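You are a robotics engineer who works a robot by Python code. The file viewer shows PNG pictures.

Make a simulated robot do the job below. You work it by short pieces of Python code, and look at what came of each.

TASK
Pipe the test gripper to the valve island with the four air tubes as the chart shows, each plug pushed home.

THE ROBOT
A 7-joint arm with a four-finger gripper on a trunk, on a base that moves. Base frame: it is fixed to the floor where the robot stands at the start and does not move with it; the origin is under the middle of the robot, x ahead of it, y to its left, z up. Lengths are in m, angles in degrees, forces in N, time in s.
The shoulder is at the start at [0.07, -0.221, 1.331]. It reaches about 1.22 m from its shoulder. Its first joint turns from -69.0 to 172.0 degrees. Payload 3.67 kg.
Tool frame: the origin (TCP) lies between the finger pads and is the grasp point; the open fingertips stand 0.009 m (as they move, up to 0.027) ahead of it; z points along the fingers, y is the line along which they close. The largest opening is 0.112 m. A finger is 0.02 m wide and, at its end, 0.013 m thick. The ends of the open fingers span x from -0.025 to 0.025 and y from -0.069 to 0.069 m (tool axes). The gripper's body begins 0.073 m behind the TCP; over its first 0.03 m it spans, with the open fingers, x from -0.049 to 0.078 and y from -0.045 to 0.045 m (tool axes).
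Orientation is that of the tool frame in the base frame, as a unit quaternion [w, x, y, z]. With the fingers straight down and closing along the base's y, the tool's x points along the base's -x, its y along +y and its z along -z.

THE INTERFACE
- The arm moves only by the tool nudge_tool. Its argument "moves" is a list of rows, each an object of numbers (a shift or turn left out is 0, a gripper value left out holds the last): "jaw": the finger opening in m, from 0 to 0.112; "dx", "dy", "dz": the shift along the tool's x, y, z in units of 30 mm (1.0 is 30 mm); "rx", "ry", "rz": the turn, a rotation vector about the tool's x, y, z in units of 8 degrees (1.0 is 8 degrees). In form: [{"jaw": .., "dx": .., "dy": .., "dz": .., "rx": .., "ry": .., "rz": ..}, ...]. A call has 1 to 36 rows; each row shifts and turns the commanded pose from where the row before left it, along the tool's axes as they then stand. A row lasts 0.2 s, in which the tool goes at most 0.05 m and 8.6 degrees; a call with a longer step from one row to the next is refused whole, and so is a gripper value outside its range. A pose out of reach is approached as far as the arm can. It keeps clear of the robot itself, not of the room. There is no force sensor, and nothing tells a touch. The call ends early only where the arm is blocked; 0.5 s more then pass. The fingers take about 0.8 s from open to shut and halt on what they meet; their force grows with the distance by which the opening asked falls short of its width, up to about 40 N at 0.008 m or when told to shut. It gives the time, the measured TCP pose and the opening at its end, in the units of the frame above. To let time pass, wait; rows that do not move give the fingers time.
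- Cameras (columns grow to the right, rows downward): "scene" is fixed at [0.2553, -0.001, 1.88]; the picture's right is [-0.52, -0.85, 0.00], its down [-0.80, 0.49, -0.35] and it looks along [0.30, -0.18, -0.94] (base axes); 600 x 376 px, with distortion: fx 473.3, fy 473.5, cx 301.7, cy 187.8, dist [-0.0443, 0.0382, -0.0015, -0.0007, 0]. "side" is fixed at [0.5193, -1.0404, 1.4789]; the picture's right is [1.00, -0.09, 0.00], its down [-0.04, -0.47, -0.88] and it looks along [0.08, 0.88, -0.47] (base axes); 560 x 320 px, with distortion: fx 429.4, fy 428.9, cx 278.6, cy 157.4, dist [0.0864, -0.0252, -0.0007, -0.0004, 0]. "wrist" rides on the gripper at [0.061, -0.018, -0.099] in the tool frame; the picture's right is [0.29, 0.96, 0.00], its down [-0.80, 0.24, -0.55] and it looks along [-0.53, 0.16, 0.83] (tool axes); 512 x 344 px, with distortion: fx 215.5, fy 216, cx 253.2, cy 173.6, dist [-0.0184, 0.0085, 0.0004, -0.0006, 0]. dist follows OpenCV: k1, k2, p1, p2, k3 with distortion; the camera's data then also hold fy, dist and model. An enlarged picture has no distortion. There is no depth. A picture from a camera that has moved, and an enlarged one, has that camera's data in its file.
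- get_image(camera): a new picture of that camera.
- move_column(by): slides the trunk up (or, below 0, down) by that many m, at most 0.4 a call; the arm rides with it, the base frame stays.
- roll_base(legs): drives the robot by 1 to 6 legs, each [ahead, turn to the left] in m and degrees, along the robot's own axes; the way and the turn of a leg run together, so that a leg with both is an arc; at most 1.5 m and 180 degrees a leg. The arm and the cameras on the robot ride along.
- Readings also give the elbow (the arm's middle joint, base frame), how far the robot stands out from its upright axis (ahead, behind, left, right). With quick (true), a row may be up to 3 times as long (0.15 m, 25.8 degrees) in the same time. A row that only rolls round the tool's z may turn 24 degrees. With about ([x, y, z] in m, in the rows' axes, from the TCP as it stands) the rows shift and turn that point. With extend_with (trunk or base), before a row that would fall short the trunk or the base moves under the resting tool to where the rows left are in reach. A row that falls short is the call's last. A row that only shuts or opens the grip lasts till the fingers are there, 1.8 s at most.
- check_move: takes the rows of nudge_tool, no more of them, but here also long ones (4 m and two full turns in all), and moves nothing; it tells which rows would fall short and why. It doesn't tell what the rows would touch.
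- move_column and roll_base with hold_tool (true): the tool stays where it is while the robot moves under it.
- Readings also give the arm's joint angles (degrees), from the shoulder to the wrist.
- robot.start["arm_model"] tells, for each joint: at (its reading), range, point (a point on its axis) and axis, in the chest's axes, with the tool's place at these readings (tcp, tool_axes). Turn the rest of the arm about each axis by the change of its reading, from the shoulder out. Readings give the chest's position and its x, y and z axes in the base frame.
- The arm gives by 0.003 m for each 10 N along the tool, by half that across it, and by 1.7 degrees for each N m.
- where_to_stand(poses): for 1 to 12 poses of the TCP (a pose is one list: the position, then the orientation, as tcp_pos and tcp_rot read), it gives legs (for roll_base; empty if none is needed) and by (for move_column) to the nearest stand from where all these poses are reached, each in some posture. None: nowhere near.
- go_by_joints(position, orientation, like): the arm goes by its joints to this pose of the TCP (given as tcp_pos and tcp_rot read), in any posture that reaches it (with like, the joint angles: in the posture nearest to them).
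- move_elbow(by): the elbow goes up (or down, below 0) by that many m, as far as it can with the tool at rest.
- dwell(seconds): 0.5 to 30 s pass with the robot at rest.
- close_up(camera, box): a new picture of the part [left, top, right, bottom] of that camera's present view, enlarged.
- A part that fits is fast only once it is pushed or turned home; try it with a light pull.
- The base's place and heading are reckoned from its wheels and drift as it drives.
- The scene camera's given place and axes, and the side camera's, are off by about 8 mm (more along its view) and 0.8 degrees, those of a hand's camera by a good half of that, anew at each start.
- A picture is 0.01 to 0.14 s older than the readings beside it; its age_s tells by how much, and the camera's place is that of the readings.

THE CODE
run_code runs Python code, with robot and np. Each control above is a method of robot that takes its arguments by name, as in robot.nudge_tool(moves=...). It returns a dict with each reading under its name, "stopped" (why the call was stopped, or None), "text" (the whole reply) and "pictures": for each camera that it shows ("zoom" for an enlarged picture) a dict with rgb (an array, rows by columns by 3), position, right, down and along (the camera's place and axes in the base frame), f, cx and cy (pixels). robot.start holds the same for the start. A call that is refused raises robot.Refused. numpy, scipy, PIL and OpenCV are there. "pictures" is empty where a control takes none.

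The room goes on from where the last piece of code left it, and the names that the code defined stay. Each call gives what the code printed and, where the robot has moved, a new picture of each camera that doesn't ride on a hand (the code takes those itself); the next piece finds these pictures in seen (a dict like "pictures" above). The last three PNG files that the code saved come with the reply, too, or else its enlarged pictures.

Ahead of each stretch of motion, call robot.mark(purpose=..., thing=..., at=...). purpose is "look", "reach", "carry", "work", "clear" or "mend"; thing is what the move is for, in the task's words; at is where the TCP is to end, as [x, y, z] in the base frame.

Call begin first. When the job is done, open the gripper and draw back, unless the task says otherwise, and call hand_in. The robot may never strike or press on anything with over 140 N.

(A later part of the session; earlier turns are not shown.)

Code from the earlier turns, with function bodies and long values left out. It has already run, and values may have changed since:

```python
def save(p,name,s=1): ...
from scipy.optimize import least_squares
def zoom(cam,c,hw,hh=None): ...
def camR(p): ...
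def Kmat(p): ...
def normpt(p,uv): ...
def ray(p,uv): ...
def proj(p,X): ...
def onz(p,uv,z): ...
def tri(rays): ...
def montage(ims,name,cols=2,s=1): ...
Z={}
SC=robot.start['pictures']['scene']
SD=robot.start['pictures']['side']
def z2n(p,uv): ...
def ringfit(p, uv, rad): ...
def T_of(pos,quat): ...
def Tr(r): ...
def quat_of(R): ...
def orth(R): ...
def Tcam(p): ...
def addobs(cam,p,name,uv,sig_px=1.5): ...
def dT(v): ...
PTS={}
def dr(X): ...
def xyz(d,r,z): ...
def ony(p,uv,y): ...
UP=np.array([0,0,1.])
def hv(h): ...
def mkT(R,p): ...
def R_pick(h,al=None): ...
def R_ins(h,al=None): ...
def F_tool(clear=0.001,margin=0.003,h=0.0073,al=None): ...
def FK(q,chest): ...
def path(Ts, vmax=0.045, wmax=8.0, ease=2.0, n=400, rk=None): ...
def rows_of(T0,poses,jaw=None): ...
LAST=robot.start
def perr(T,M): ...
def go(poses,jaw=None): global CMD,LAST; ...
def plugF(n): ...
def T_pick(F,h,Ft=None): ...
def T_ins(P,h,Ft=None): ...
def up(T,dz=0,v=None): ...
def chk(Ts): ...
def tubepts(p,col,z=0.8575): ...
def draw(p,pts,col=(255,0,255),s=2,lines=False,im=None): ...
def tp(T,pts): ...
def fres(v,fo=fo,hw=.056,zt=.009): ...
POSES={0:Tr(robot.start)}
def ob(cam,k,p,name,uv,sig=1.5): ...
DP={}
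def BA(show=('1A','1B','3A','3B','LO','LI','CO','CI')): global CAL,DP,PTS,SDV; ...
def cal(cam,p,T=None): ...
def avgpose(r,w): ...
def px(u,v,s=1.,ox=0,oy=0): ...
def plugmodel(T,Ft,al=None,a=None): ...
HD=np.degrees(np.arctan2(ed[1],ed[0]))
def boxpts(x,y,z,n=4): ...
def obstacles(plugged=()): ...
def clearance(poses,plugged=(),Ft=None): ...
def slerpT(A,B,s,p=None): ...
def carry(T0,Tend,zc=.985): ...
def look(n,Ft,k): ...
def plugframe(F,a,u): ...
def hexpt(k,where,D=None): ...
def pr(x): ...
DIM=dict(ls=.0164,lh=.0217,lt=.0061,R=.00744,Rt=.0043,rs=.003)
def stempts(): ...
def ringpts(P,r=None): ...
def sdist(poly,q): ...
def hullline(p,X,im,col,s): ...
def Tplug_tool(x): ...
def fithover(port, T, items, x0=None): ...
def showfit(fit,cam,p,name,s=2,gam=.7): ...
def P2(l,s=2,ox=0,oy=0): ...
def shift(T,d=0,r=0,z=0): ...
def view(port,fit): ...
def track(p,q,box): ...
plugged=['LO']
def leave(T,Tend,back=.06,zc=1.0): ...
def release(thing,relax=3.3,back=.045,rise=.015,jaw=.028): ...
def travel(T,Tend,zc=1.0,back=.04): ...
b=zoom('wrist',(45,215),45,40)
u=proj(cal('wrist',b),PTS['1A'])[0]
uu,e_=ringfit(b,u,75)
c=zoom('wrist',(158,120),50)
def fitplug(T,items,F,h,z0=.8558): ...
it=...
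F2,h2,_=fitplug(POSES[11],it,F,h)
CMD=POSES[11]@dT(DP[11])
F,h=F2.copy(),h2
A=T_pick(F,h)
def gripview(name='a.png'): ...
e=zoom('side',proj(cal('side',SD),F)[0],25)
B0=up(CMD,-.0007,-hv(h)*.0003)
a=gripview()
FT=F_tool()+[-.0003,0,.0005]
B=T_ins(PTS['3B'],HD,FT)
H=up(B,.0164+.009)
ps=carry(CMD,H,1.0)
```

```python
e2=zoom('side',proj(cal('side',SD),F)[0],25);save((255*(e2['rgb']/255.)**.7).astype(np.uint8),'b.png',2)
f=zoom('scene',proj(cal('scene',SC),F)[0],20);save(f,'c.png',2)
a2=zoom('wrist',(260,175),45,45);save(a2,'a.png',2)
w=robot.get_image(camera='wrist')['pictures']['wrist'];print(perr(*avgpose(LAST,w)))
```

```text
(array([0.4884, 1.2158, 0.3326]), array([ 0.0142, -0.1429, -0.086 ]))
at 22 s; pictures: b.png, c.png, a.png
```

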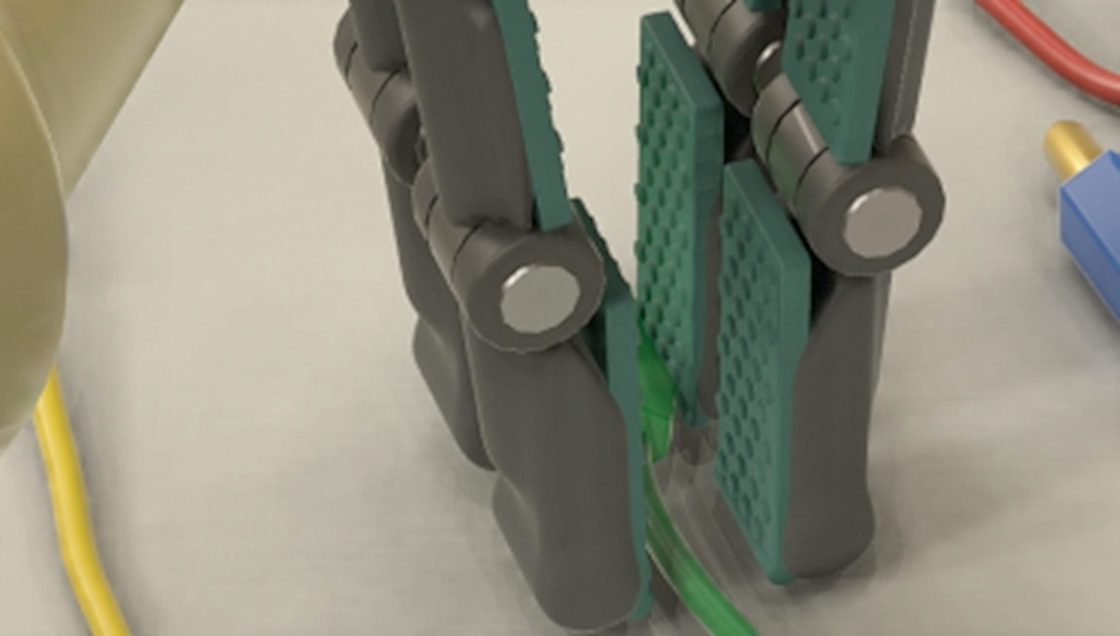

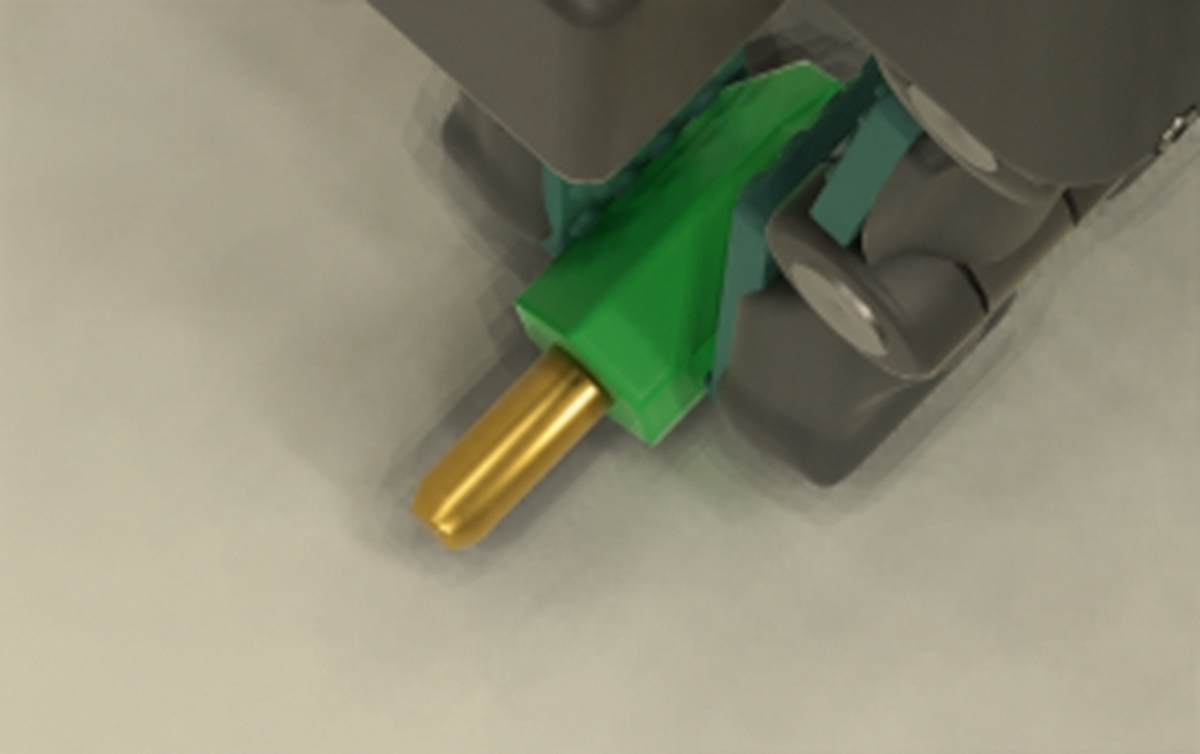

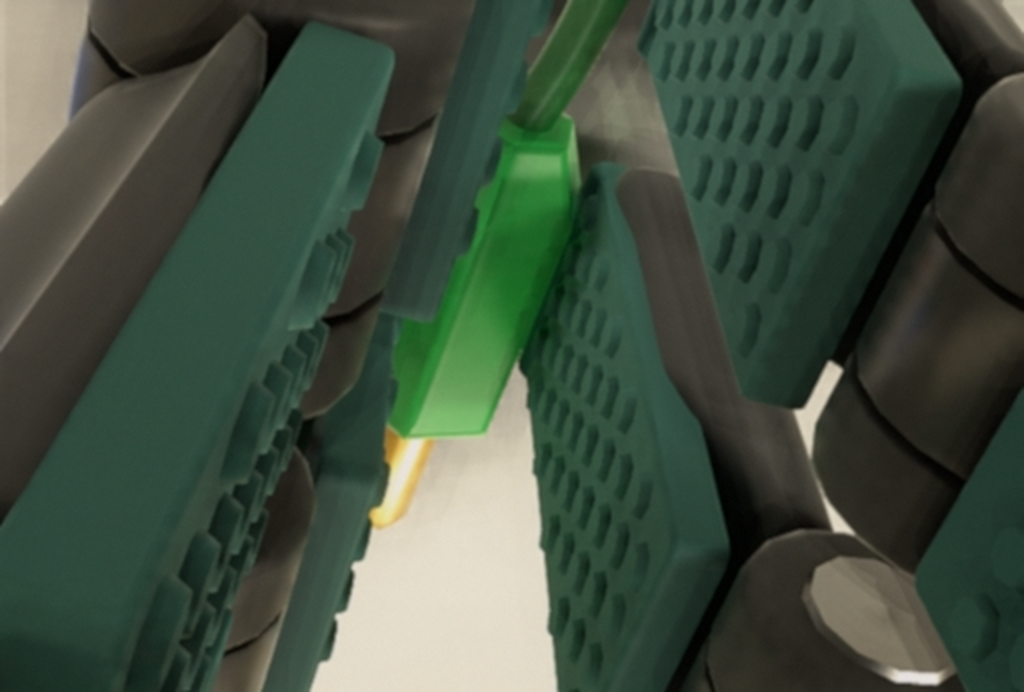

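```python
def fitheld(T,items,x0=None):
    x0=np.r_[F_tool(),0,0,0] if x0 is None else x0
    cams=[cal(c,p,T) for c,p,_,_ in items]
    def res(x):
        Tp=T@Tplug_tool(x[:6]);r=[]
        for (c,_,kind,uv),p in zip(items,cams):
            sh=x[6:9] if c=='side' else x[9:12] if c=='scene' else 0
            uv=np.atleast_2d(uv);sc=(T[:3,3]-p['position'])@p['along']/p['f']/.00015
            if isinstance(kind,np.ndarray): r+=list((proj(p,tp(T,kind)+sh)-uv)[0]*sc*.6)
            elif kind=='stem': r+=list(sdist(proj(p,tp(Tp,stempts())+sh),uv)*sc)
            else:
                P=np.array([DIM['ls'],0,0]) if kind=='tip' else np.array([-DIM['lh']-DIM['lt'],0,0]) if kind=='tail' else hexpt(*kind)
                r+=list((proj(p,tp(Tp,P)+sh)-uv)[0]*sc*.7)
        r+=list((x[:6]-x0)/[.003,.0005,.003,.06,.02,.5]);r+=list(x[6:12]/.0015)
        return np.array(r)
    s=least_squares(res,np.r_[x0,np.zeros(6)],x_scale=.001);x=s.x;sd=np.sqrt(np.diag(np.linalg.inv(s.jac.T@s.jac)))
    print('F tool',x[:3]*1000,'+-',np.round(sd[:3]*1000,2),'pitch,yaw,roll',np.degrees(x[3:6]),'shifts',x[6:]*1000,'res',np.round(s.fun,1));return x[:6]
it=[('wrist',a2,(0,'f'),P2((405,437))),('wrist',a2,(1,'f'),P2((487,433))),('wrist',a2,(0,'t'),P2((511,148))),('wrist',a2,(1,'t'),P2((569,151))),('wrist',a2,'tail',P2((538,122))),('wrist',a2,'stem',P2([(433,440),(404,508),(383,527)])),
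('scene',f,'tip',P2((433,530))),('scene',f,'stem',P2([(555,348),(420,488),(609,403),(478,540)])),('scene',f,(-1,'f'),P2((516,305))),
('scene',f,np.array([-.025,-.0079,.0268]),P2((552,252))),('scene',f,np.array([-.025,.0079,.0268]),P2((712,392)))]
xg=fitheld(Tr(LAST),it)
print(tp(Tr(LAST),[[.025,0,.0268],xg[:3]]))
```

```text
F tool [-29.9588  -0.0293  27.23  ] +- [0.18 0.11 0.26] pitch,yaw,roll [ 1.0928 -1.2961 11.0545] shifts [-0.     -0.      0.      0.0766 -0.2451 -0.4682] res [-0.4 -0.7 -0.5  0.6  2.  -0.   0.1  0.3 -2.9 -0.6 -1.7 -1.5  1.6 -1.1  0.6 -0.8 -0.8 -1.5 -0.5  0.1 -1.9  0.9  0.2  0.1  0.4 -0.6 -0.1  0.6  0.3
 -1.1  0.4 -0.  -0.   0.   0.1 -0.2 -0.3]
[[ 0.525  -0.1491  0.8526]
 [ 0.509  -0.0967  0.857 ]]
at 22 s; pictures: none, as the robot has not moved
```

```python
robot.mark(purpose='mend',thing='green tube, left plug: deeper grip',at=up(CMD,-.0015)[:3,3].tolist())
B0=up(CMD,-.0015,hv(h)*.0005)
r=go([CMD,B0],[.022,.022])
a=gripview()
```

```text
t 23.1 rows 2 stopped None tcp [0.5165, -0.1263, 0.8791] open 0.0219 err mm [-0.2  0.1  1.9] deg [-0.05 -0.24  0.15] 
  q [41.7, 47.9, 114.6, 127.0, 59.9, 92.9, 143.6] elbow [0.3273, -0.5833, 1.0603] chest [0.0004, -0.0011, 1.3313]
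at 23 s; pictures: scene, side, a.png
```

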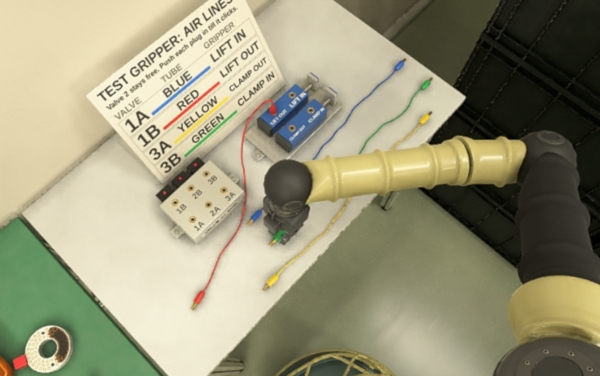

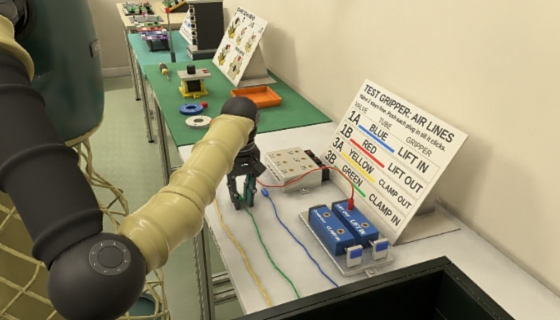

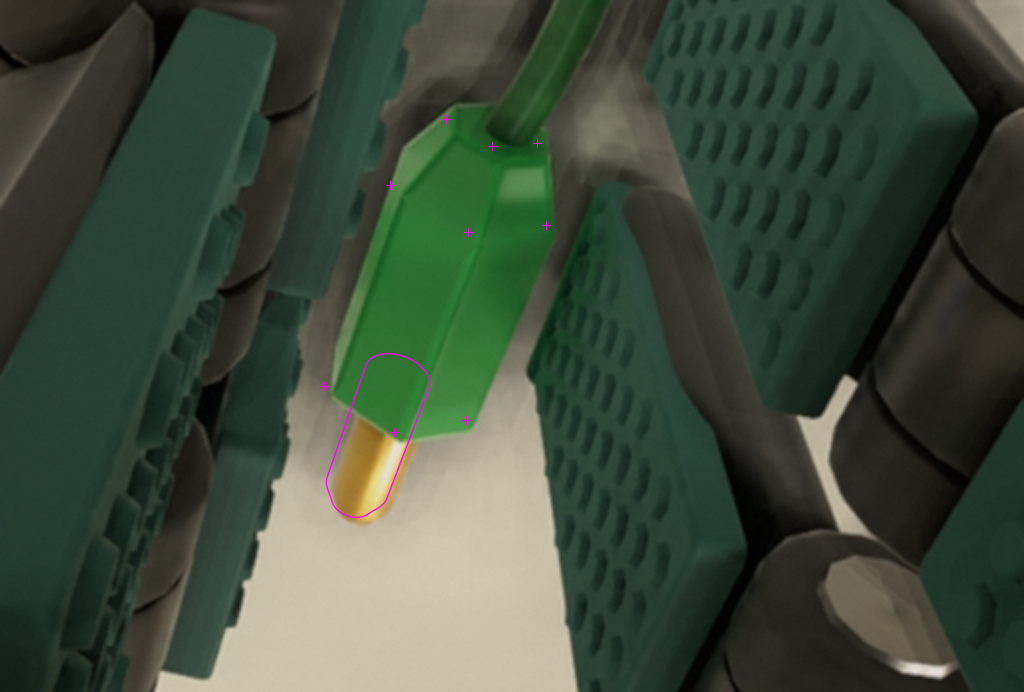

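```python
r=go([CMD],[0.0])
a=gripview();f=zoom('scene',proj(cal('scene',SC),F)[0],20);save(f,'c.png',2)
```

```text
t 24.1 rows 1 stopped None tcp [0.5177, -0.1276, 0.8802] open 0.0146 err mm [ 1.  -1.2  3. ] deg [ 0.25 -0.05  0.32] 
  q [40.9, 47.6, 115.6, 126.8, 60.2, 93.1, 143.1] elbow [0.3252, -0.5845, 1.06] chest [0.0006, -0.001, 1.3318]
at 24 s; pictures: scene, side, a.png, c.png
```

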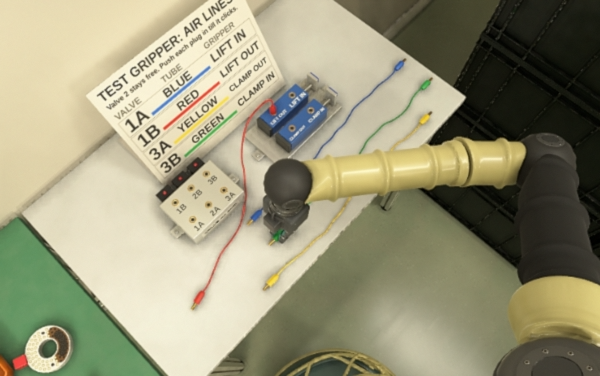

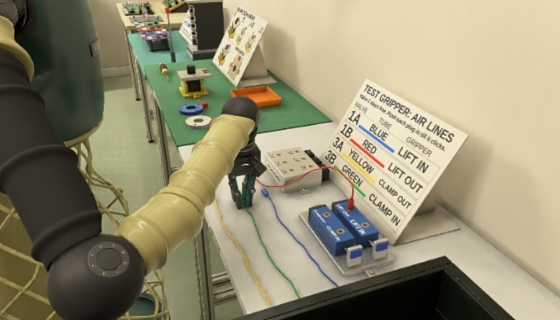

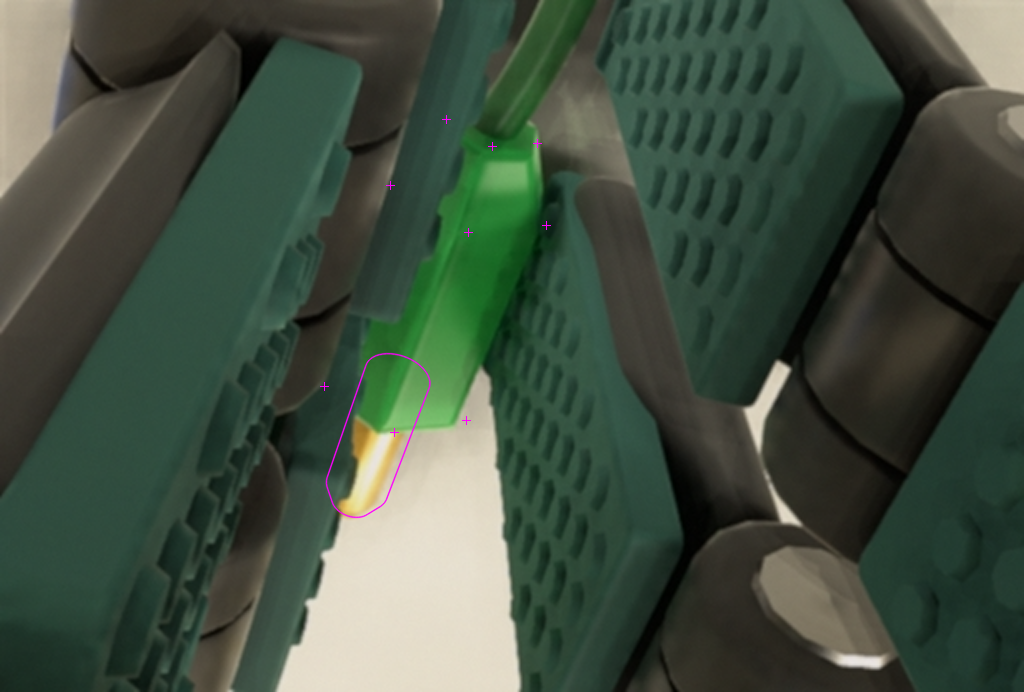

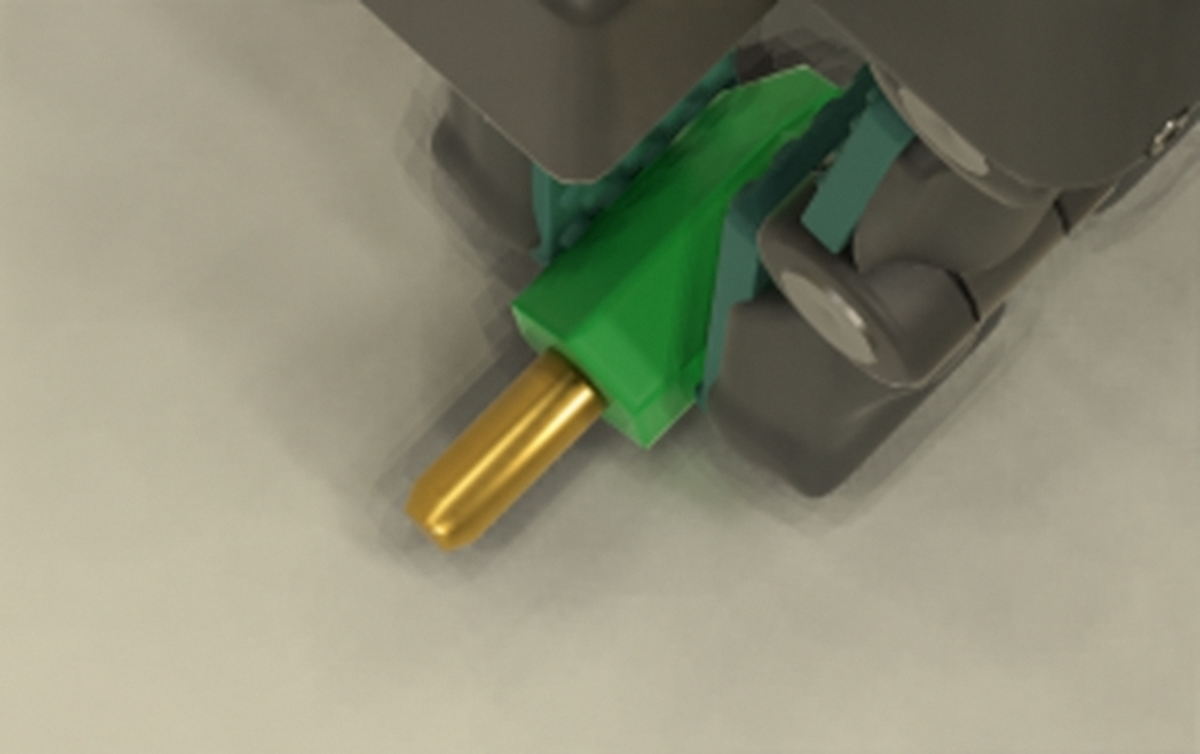

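```python
it=[('wrist',a,(0,'f'),P2((381,431))),('wrist',a,(1,'f'),P2((456,425))),('wrist',a,(0,'t'),P2((484,154))),('wrist',a,(1,'t'),P2((532,152))),('wrist',a,'tail',P2((501,130))),('wrist',a,'stem',P2([(401,435),(371,497),(348,516)])),
('scene',f,'tip',P2((427,532))),('scene',f,'stem',P2([(551,348),(414,490),(606,405),(473,541)])),('scene',f,(-1,'f'),P2((512,307))),
('scene',f,np.array([-.025,-.0079,.0268]),P2((543,261))),('scene',f,np.array([-.025,.0079,.0268]),P2((702,405)))]
xg=fitheld(Tr(LAST),it)
print(tp(Tr(LAST),[[.025,0,.0268],xg[:3]]))
e2=zoom('side',proj(cal('side',SD),F)[0],18);save((255*(e2['rgb']/255.)**.7).astype(np.uint8),'b.png',2)
a3,e3=Z['p3']
it=[('wrist',a3,(0,'f'),P2((391,443))),('wrist',a3,(1,'f'),P2((463,431))),('wrist',a3,'tail',P2((497,133))),('wrist',a3,'stem',P2([(408,447),(382,508),(356,527)])),
('side',e3,'tip',P2((663,557))),('side',e3,(0,'f'),P2((603,413))),('side',e3,(1,'f'),P2((661,423))),('side',e3,(-1,'f'),P2((552,452))),('side',e3,np.array([-.025,-.0079,.0268]),P2((521,467)))]
Tq=T_of([0.6029,-0.3277,0.8788],quat_of(POSES[2][:3,:3]));fitheld(Tq,it)
```

```text
F tool [-29.3831  -0.1274  26.9541] +- [0.18 0.11 0.26] pitch,yaw,roll [ 0.9457 -1.4114  6.1844] shifts [ 0.     -0.     -0.      0.5166  0.6407 -0.3183] res [-0.4 -0.5 -0.4 -0.1  0.9  0.1  0.7  1.1 -2.6 -1.1 -1.  -2.1  1.7 -1.2  0.4 -0.2 -0.9 -1.1 -0.2  0.5 -1.6  0.9  0.7  0.1 -0.1 -0.4 -0.3  0.5  0.3
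 -1.2  0.2  0.  -0.  -0.   0.3  0.4 -0.2]
[[ 0.5242 -0.1491  0.8512]
 [ 0.5087 -0.0972  0.856 ]]
F tool [-29.6101   0.3312  25.6221] +- [0.19 0.12 0.23] pitch,yaw,roll [-0.79   -1.0172  1.6912] shifts [ 0.9933 -0.5106 -0.444   0.      0.      0.    ] res [-0.  -0.3  0.1  0.5 -0.4 -0.4 -0.1 -0.5 -0.2 -0.6  0.9  1.1 -0.6 -0.9 -0.4 -0.2  0.3  0.6 -0.3 -0.5  0.7  0.1 -0.2 -0.9  0.1  0.7 -0.3 -0.3  0.
  0.   0. ]
at 24 s; pictures: b.png
```

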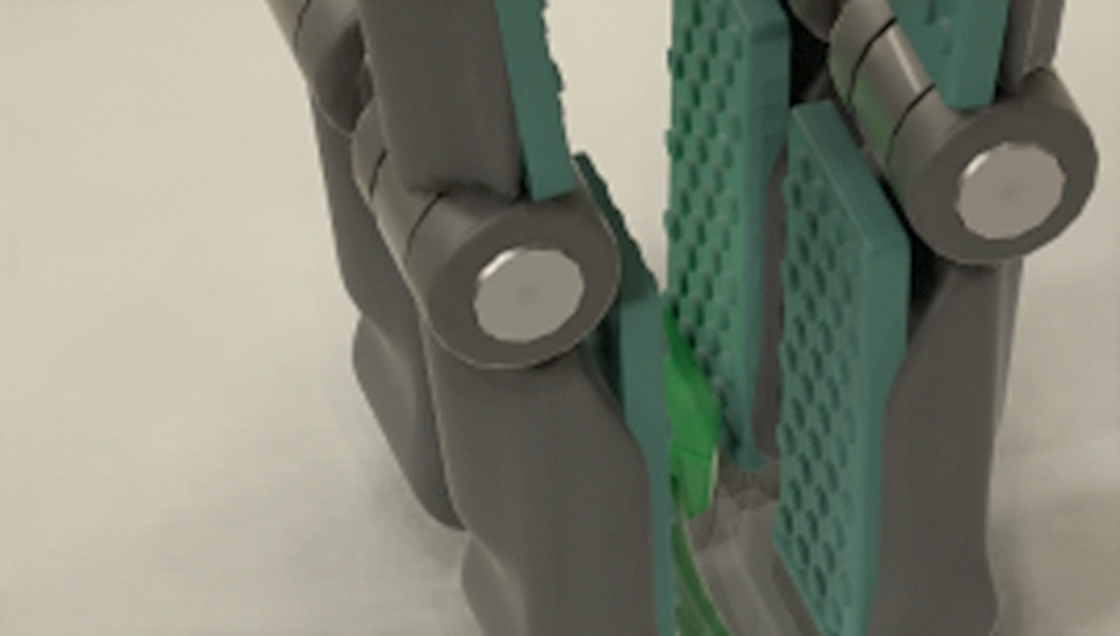

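```python
ALPHA=2.5;ZT=.0268
def F_tool(clear=0.0,margin=0.0042,h=0.0060,al=None):
    al=np.radians(ALPHA if al is None else al)
    a=np.array([-np.cos(al),0,np.sin(al)]);u=np.array([-np.sin(al),0,-np.cos(al)])
    aF=np.array([-.025,0,ZT])@a+margin;uF=np.array([.025,0,ZT])@u-clear+h
    return a*aF+u*uF
print(F_tool())
piv=np.array([.025,0,ZT]);Rr=R_pick(0,5).T@R_pick(0,2.5);B0=CMD@mkT(Rr,piv-Rr@piv);B0=up(B0,.0003,-CMD[:3,1]*0)
print(B0[:3,3]-CMD[:3,3])
robot.mark(purpose='mend',thing='green tube, left plug: deeper grip',at=B0[:3,3].tolist())
r=go([CMD,slerpT(CMD,B0,.5),B0,B0,B0],[.021,.021,.021,.021,0.0])
a=gripview();f=zoom('scene',proj(cal('scene',SC),F)[0],20);save(f,'c.png',2)
```

```text
[-0.0294  0.      0.0232]
[-0.0004  0.0012 -0.0007]
t 26.0 rows 5 stopped None tcp [0.5169, -0.1239, 0.8772] open 0.0154 err mm [0.5 1.3 0.7] deg [ 0.22 -0.09  0.22] 
  q [41.6, 46.7, 114.3, 127.0, 58.3, 95.2, 144.5] elbow [0.3339, -0.5782, 1.0595] chest [0.0007, -0.001, 1.3317]
at 26 s; pictures: scene, side, a.png, c.png
```

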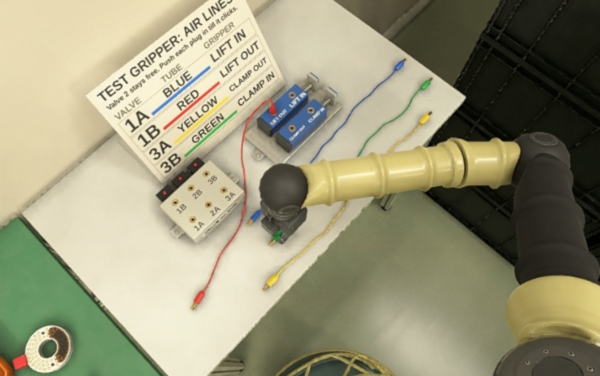

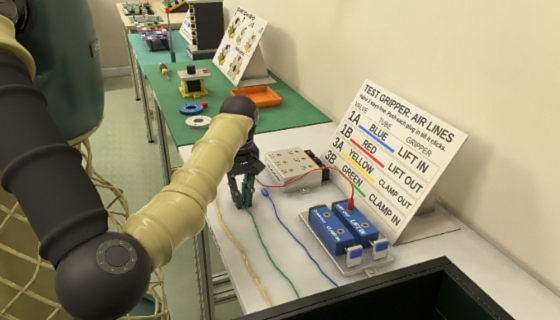

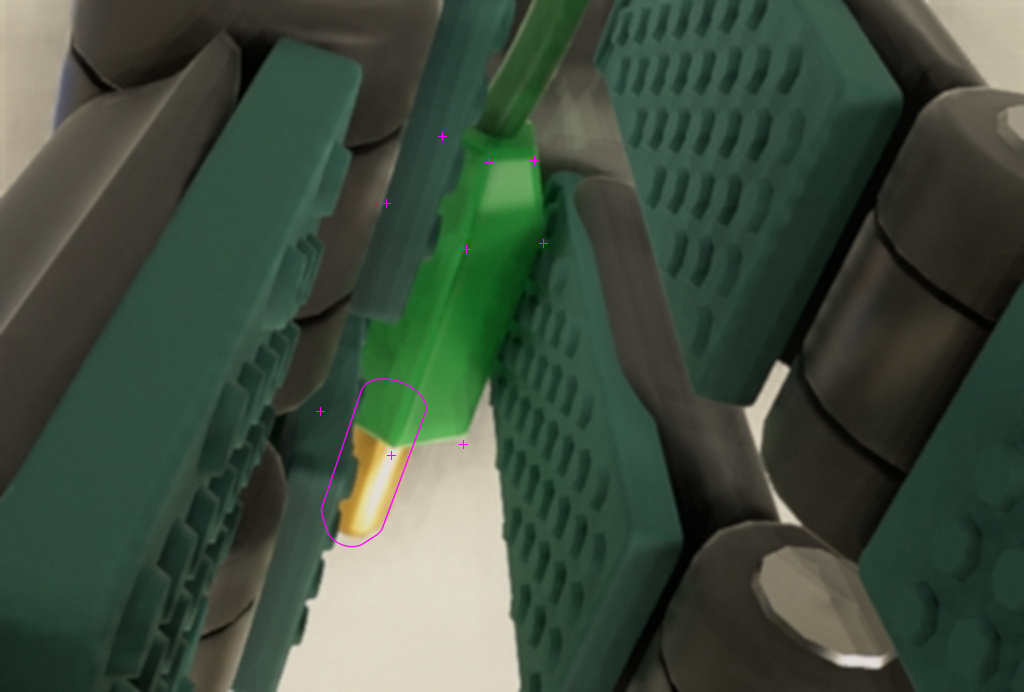

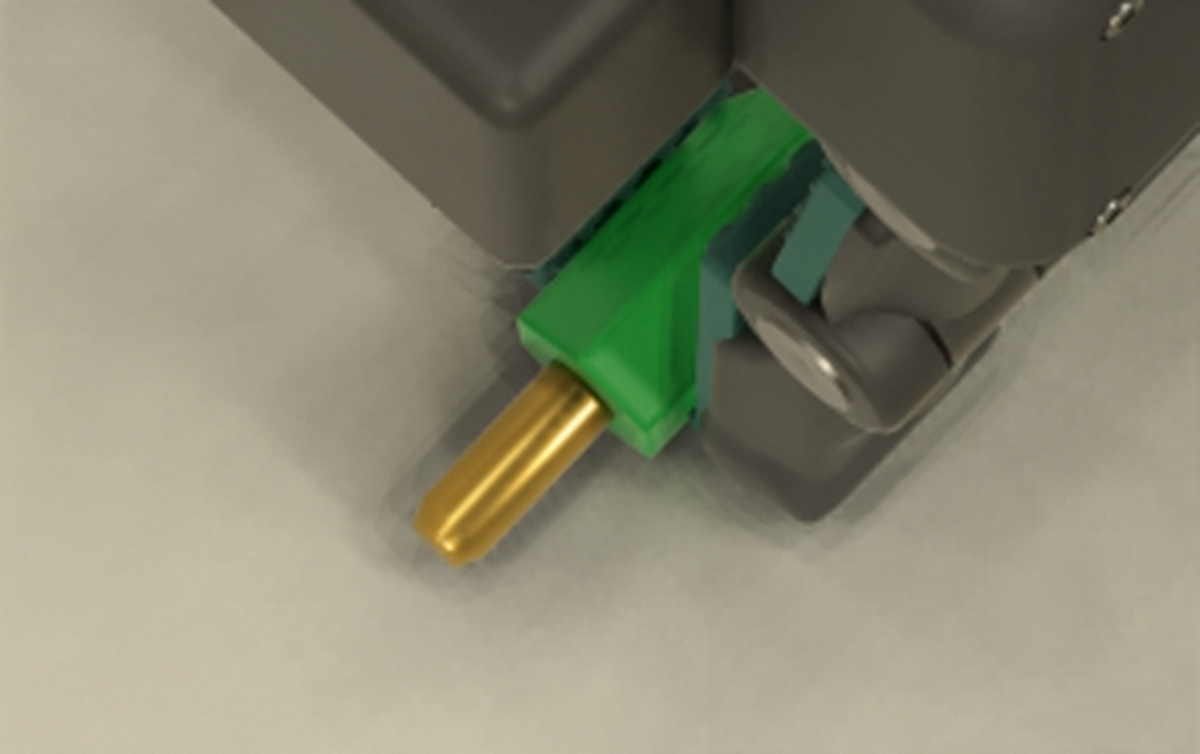

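```python
it=[('wrist',a,(0,'f'),P2((393,446))),('wrist',a,(1,'f'),P2((468,432))),('wrist',a,(0,'t'),P2((490,154))),('wrist',a,(1,'t'),P2((535,151))),('wrist',a,'tail',P2((499,128))),('wrist',a,'stem',P2([(409,448),(381,518),(357,536)])),
('scene',f,'tip',P2((436,547))),('scene',f,'stem',P2([(556,363),(422,505),(612,418),(482,556)])),('scene',f,(-1,'f'),P2((517,322))),
('scene',f,np.array([-.025,-.0079,.0268]),P2((537,283))),('scene',f,np.array([-.025,.0079,.0268]),P2((694,427)))]
xg=fitheld(Tr(LAST),it);FT=xg[:3].copy()
B=T_ins(PTS['3B'],HD,FT);H=up(B,.0164+.009)
ps=carry(CMD,H,1.0);clearance(ps,plugged,Ft=FT)
robot.mark(purpose='carry',thing='green tube plug to valve port 3B',at=B[:3,3].tolist())
r=go(ps)
def hoverpics(port,xg):
    global HA,HB,HE
    T=Tr(LAST);HA=zoom('wrist',(250,188),40);HE=zoom('side',proj(cal('side',SD),PTS[port]+[0,0,.006])[0],14)
    f=dict(x=np.r_[xg,np.zeros(9)],T=T,Tp=T@Tplug_tool(xg),P=PTS[port])
    for p,n in((HA,'a.png'),(HE,'b.png')): save((255*(p['rgb']/255.)**.65).astype(np.uint8),n,2)
    print('by readings, tip-port',dr(tp(f['Tp'],[DIM['ls'],0,0])[0]-PTS[port])*1000)
hoverpics('3B',xg)
```

```text
F tool [-28.8588   0.3665  24.4069] +- [0.18 0.11 0.26] pitch,yaw,roll [1.0342 0.0911 1.9287] shifts [ 0.     -0.      0.      0.6436 -1.2095 -0.2254] res [ 0.1 -0.8 -0.4  0.4  0.6 -0.   1.   0.5 -1.9 -0.5 -1.5 -1.3  1.6 -1.4  1.  -0.9 -0.8 -0.7 -0.3  0.5 -1.5  1.3  1.   0.9  0.1  0.2  0.7  0.4  0.3
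  0.1  0.1  0.  -0.   0.   0.4 -0.8 -0.2]
  table [10, 36, 57, 71, 81, 88, 91, 93, 94, 94, 94, 93, 92, 89, 85, 78, 67, 59]
  island [84, 86, 80, 74, 72, 69, 65, 62, 52, 45, 43, 42, 41, 39, 35, 27, 16, 9]
t 30.1 rows 18 stopped None tcp [0.682, -0.0436, 0.9557] open 0.0146 err mm [-0.8  0.1  0.5] deg [-0.04 -0.05  0.4 ] 
  q [63.5, 43.1, 71.4, 121.4, -41.1, 71.8, 108.8] elbow [0.4272, -0.5526, 1.1398] chest [-0.0003, -0.0009, 1.3306]
by readings, tip-port [-0.3953 -0.4063  9.4877]
at 30 s; pictures: scene, side, a.png, b.png
```

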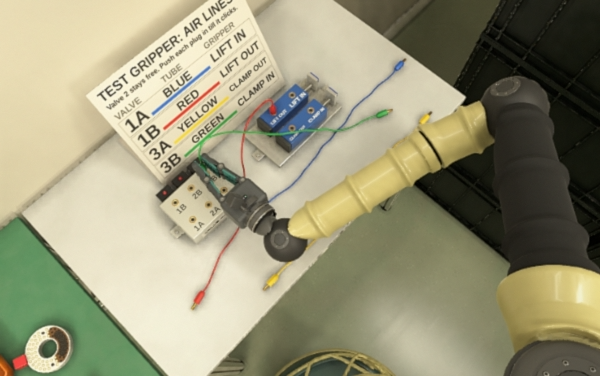

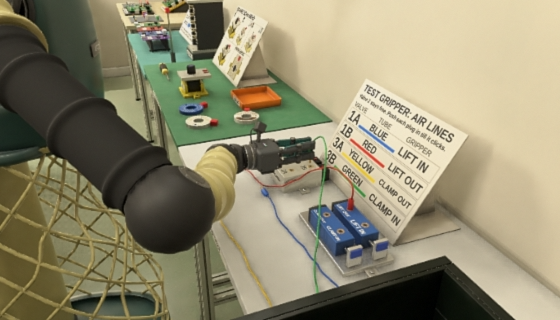

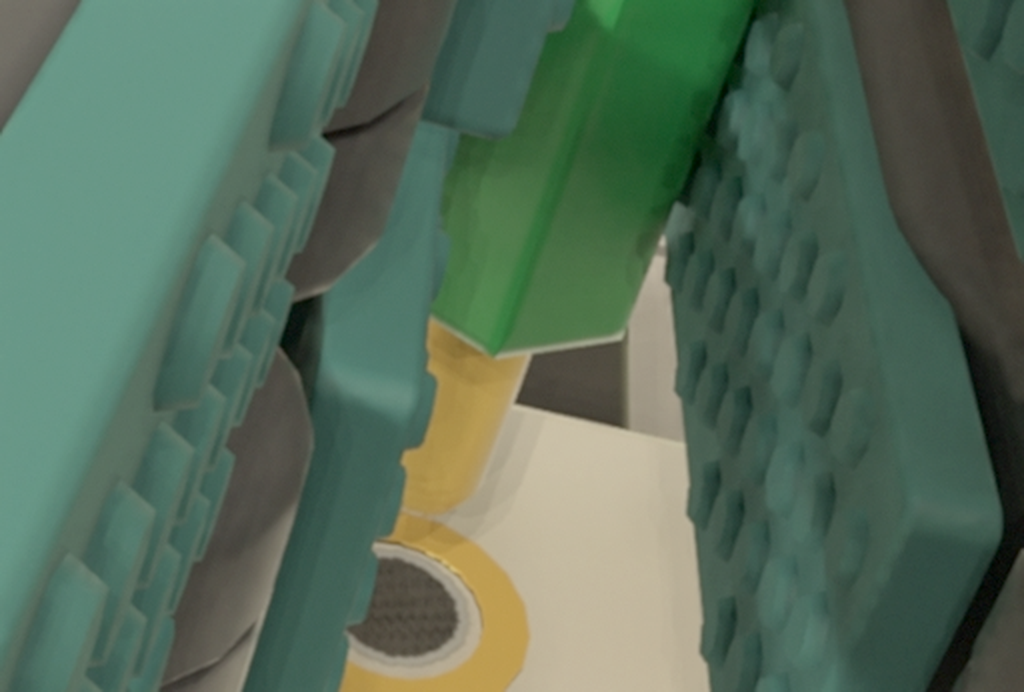

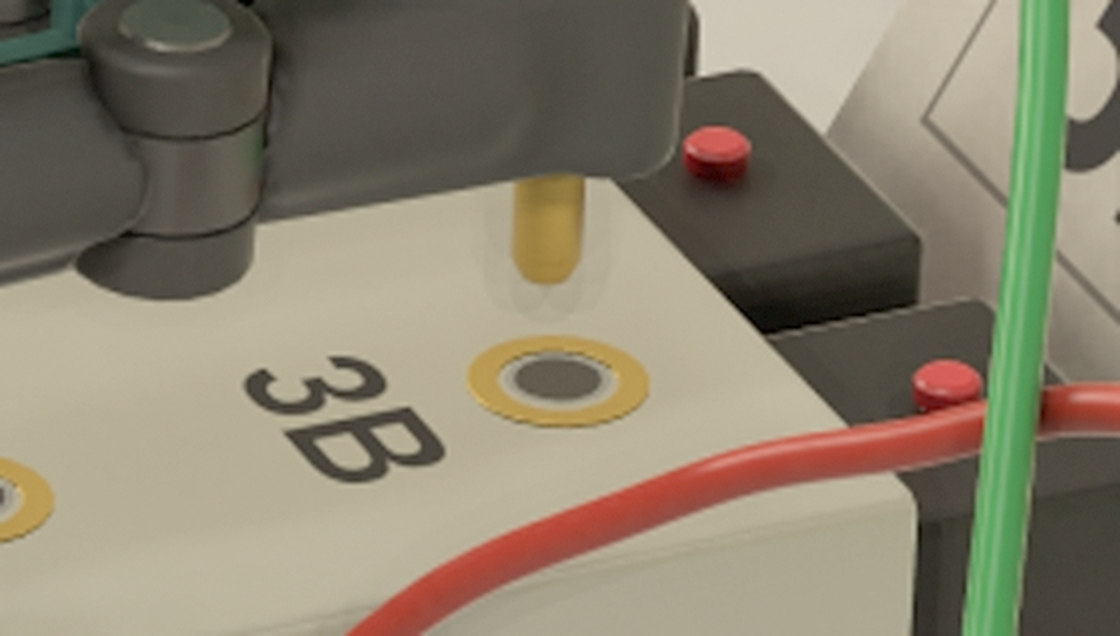

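```python
def fithover(port,T,items,x0=None,sx=(.001,.0005,.001,.03,.015,.06)):
    x0=np.r_[F_tool(),0,0,0] if x0 is None else x0
    cams=[cal(c,p,T) for c,p,_,_ in items]
    def res(x):
        Tp=T@Tplug_tool(x[:6]);P=PTS[port]+x[6:9];r=[]
        for (c,_,kind,uv),p in zip(items,cams):
            sh=x[9:12] if c=='side' else x[12:15] if c=='scene' else 0
            uv=np.atleast_2d(uv);sc=(P-p['position'])@p['along']/p['f']/.00012
            if kind=='ring': r+=list(sdist(proj(p,ringpts(P)+sh),uv)*sc)
            elif kind=='hole': r+=list(sdist(proj(p,ringpts(P-[0,0,.0002],.00372)+sh),uv)*sc*.7)
            elif kind=='stem': r+=list(sdist(proj(p,tp(Tp,stempts())+sh),uv)*sc)
            elif kind=='centre': r+=list((proj(p,P+sh)-uv)[0]*sc)
            else: r+=list((proj(p,tp(Tp,hexpt(*kind))+sh)-uv)[0]*sc*.7)
        r+=list((x[:6]-x0)/sx);r+=list(x[6:9]/.0015);r+=list(x[9:15]/.0015)
        return np.array(r)
    s=least_squares(res,np.r_[x0,np.zeros(9)],x_scale=.001);x=s.x
    Tp=T@Tplug_tool(x[:6]);P=PTS[port]+x[6:9];tip=tp(Tp,[DIM['ls'],0,0])[0]
    def v(x): return dr(tp(T@Tplug_tool(x[:6]),[DIM['ls'],0,0])[0]-PTS[port]-x[6:9])
    J=np.array([(v(x+1e-6*np.eye(15)[i])-v(x))/1e-6 for i in range(15)]).T;C=J@np.linalg.inv(s.jac.T@s.jac)@J.T
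    print('F tool',x[:3]*1000,'pitch,yaw,roll',np.degrees(x[3:6]),'port shift',dr(x[6:9])*1000,'side shift',dr(x[9:12])*1000)
    print('tip-port (d,r,z) mm',np.round(v(x)*1000,2),'+-',np.round(np.sqrt(np.diag(C))*1000,2),'axis',dr(Tp[:3,0]),'res',np.round(s.fun,1))
    return dict(x=x,Tp=Tp,P=P,tip=tip,T=T,v=v(x)*1000)
items=[('wrist',HA,'ring',P2([(440,525),(480,550),(513,587),(528,630),(521,668)])),('wrist',HA,'hole',P2([(378,558),(425,570),(452,600),(457,625),(440,647),(400,657),(360,642)])),
('wrist',HA,'stem',P2([(531,356),(512,405),(482,478),(460,505),(430,514)])),
('wrist',HA,(0,'f'),P2((496,358))),('wrist',HA,(1,'f'),P2((624,337))),
('side',HE,'centre',P2((558.5,380.5))),('side',HE,'stem',P2([(515,185),(512,250),(585,182),(582,250),(547,285),(527,279),(568,279)]))]
fit=fithover('3B',Tr(LAST),items,xg);showfit(fit,'wrist',HA,'a.png');showfit(fit,'side',HE,'b.png')
```

```text
F tool [-29.0469   0.2279  23.9968] pitch,yaw,roll [ 0.4162 -0.1224  0.6902] port shift [ 0.1194  0.3998 -0.9528] side shift [ 0.0268 -0.4597  0.7726]
tip-port (d,r,z) mm [-1.11 -1.01 10.27] +- [0.14 0.11 0.14] axis [ 0.0079 -0.0012 -1.    ] res [-1.  -1.1 -0.8  0.1  0.9  0.8  1.   0.3  0.3 -0.7 -0.5 -0.9  0.3  0.1 -0.9  0.9 -0.4  0.2 -0.3 -0.1  0.4  0.  -0.  -0.2  0.3  0.1 -0.2 -0.  -0.2
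  0.2 -0.2 -0.3 -0.4 -0.4 -0.2 -0.4  0.2 -0.2 -0.6 -0.1  0.3  0.5  0.   0.   0. ]
at 30 s; pictures: a.png, b.png
```

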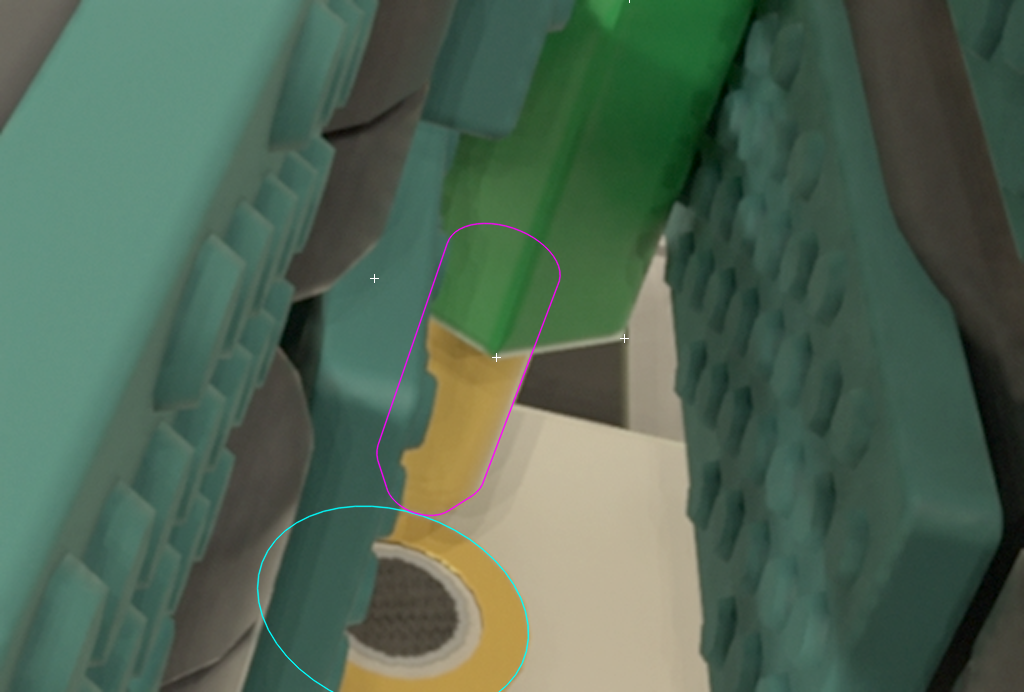

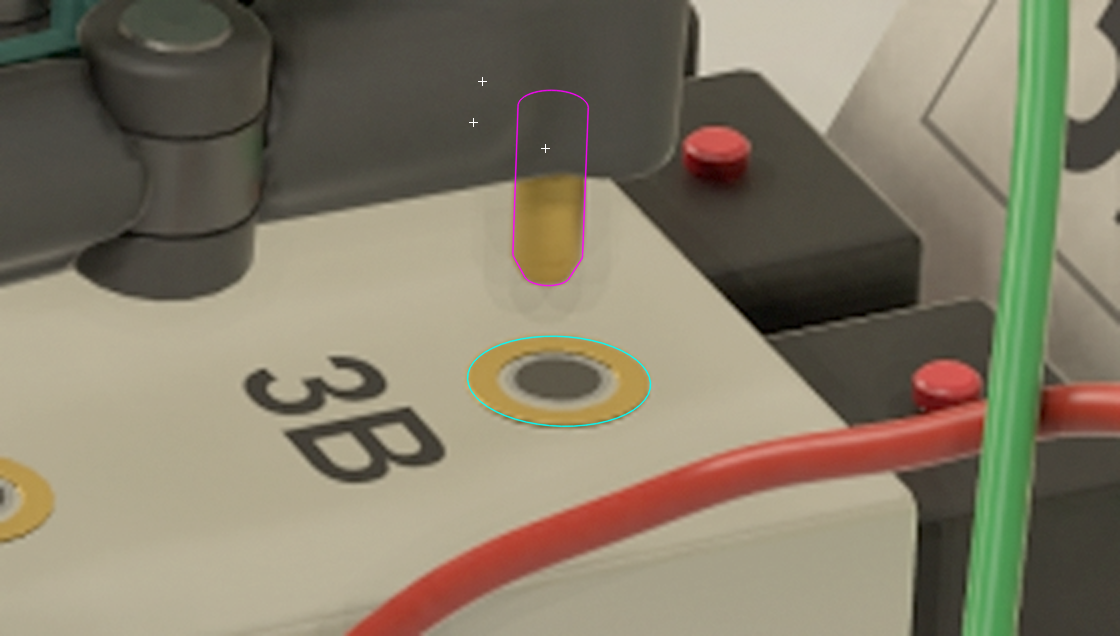

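```python
def tomouth(port,fit,thing,depth=1.5):
    v=fit['v'];E=shift(CMD,-v[0],-v[1],-v[2]-depth);M=shift(CMD,-v[0],-v[1],-v[2]*.3)
    robot.mark(purpose='carry',thing=thing,at=E[:3,3].tolist())
    T0=Tr(LAST);r=go(path([CMD,M,E],vmax=.006,ease=1));print('moved',dr(Tr(r)[:3,3]-T0[:3,3])*1000)
    a=zoom('wrist',(250,188),40);e=zoom('side',proj(cal('side',SD),PTS[port]+[0,0,.006])[0],14)
    f=dict(fit);f['T']=Tr(r);f['Tp']=f['T']@Tplug_tool(fit['x'][:6]);showfit(f,'wrist',a,'a.png');showfit(f,'side',e,'b.png');return a,e
a,e=tomouth('3B',fit,'green tube plug to valve port 3B')
```

```text
t 31.0 rows 3 stopped None tcp [0.6841, -0.0438, 0.9438] open 0.0146 err mm [-0.   0.6  0.3] deg [-0.07  0.11  0.08] 
  q [62.9, 42.7, 71.0, 120.3, -42.0, 71.7, 109.7] elbow [0.426, -0.5499, 1.1311] chest [-0.0002, -0.0008, 1.3306]
moved [  1.9622   0.7745 -11.9   ]
at 31 s; pictures: scene, side, a.png, b.png
```

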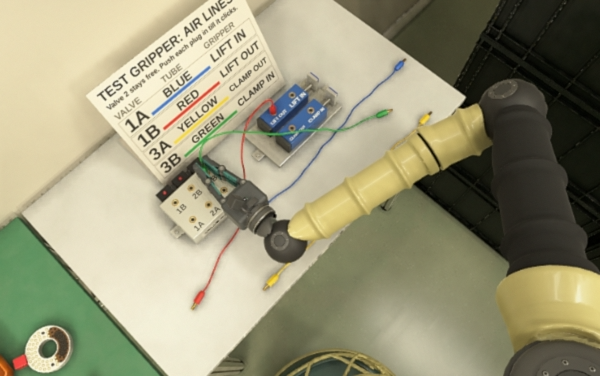

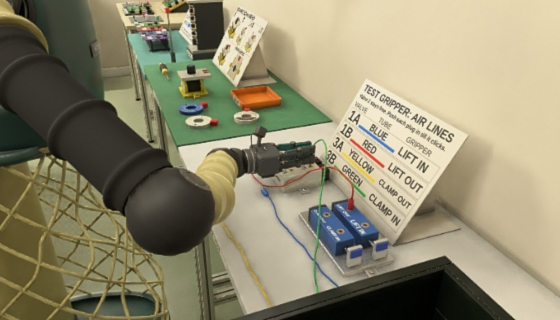

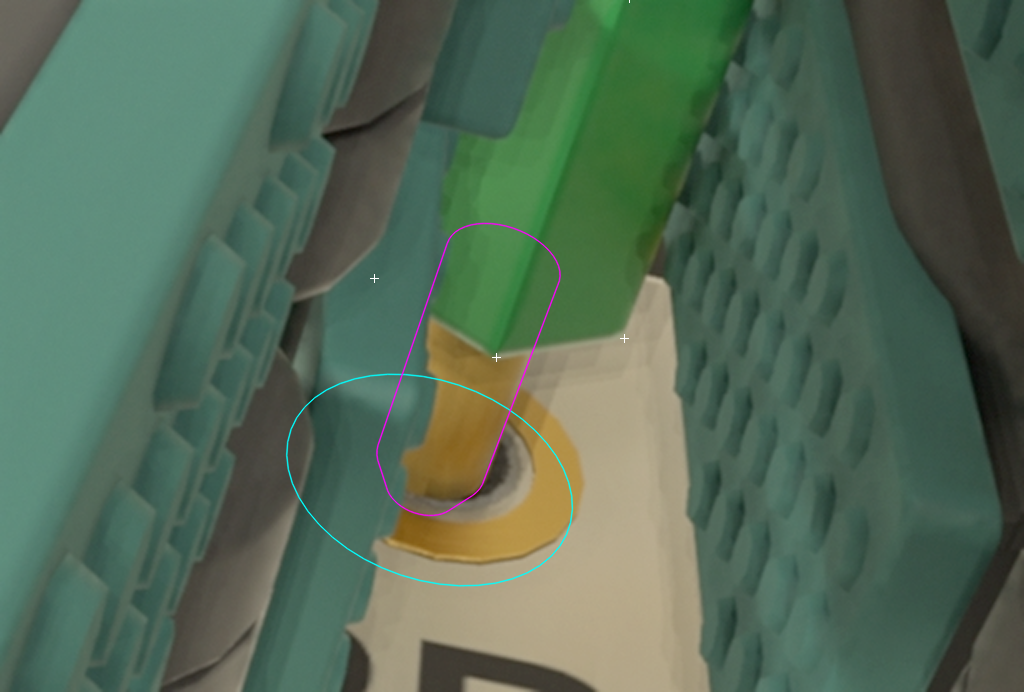

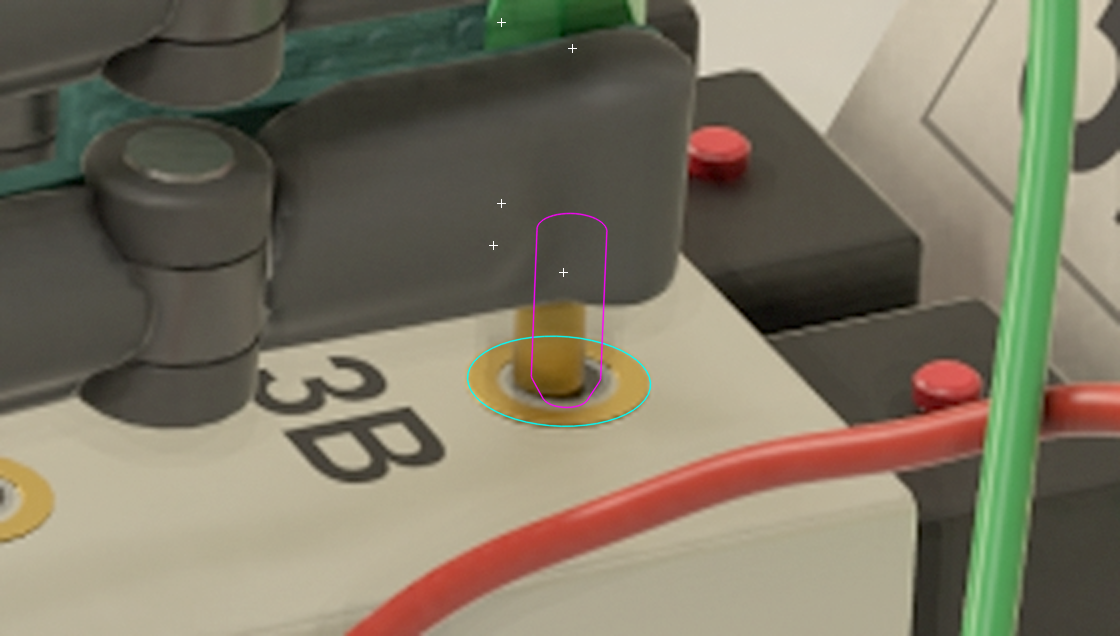

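```python
def push(port,fit,thing,dz,d=0,r=0):
    global ZP
    E=shift(CMD,d,r,-dz);robot.mark(purpose='work',thing=thing,at=E[:3,3].tolist());T0=Tr(LAST)
    rr=go(path([CMD,shift(CMD,d,r,-dz*.15),E],vmax=.006,ease=1));print('moved',dr(Tr(rr)[:3,3]-T0[:3,3])*1000)
    ZP=view(port,fit)
push('3B',fit,'green tube plug into valve port 3B',24.5,.7,.3)
```

```text
t 32.4 rows 6 stopped None tcp [0.6844, -0.0449, 0.93] open 0.0146 err mm [-0.5 -0.4 11. ] deg [ 0.15 -0.84  0.16] 
  q [61.8, 42.0, 70.5, 118.3, -44.3, 71.9, 111.2] elbow [0.4252, -0.5453, 1.1278] chest [-0.0012, -0.0004, 1.3307]
moved [ -0.0168   1.1401 -13.8   ]
face - port mm [1.1287 1.0434 1.2926]
at 32 s; pictures: scene, side, a.png, b.png
```

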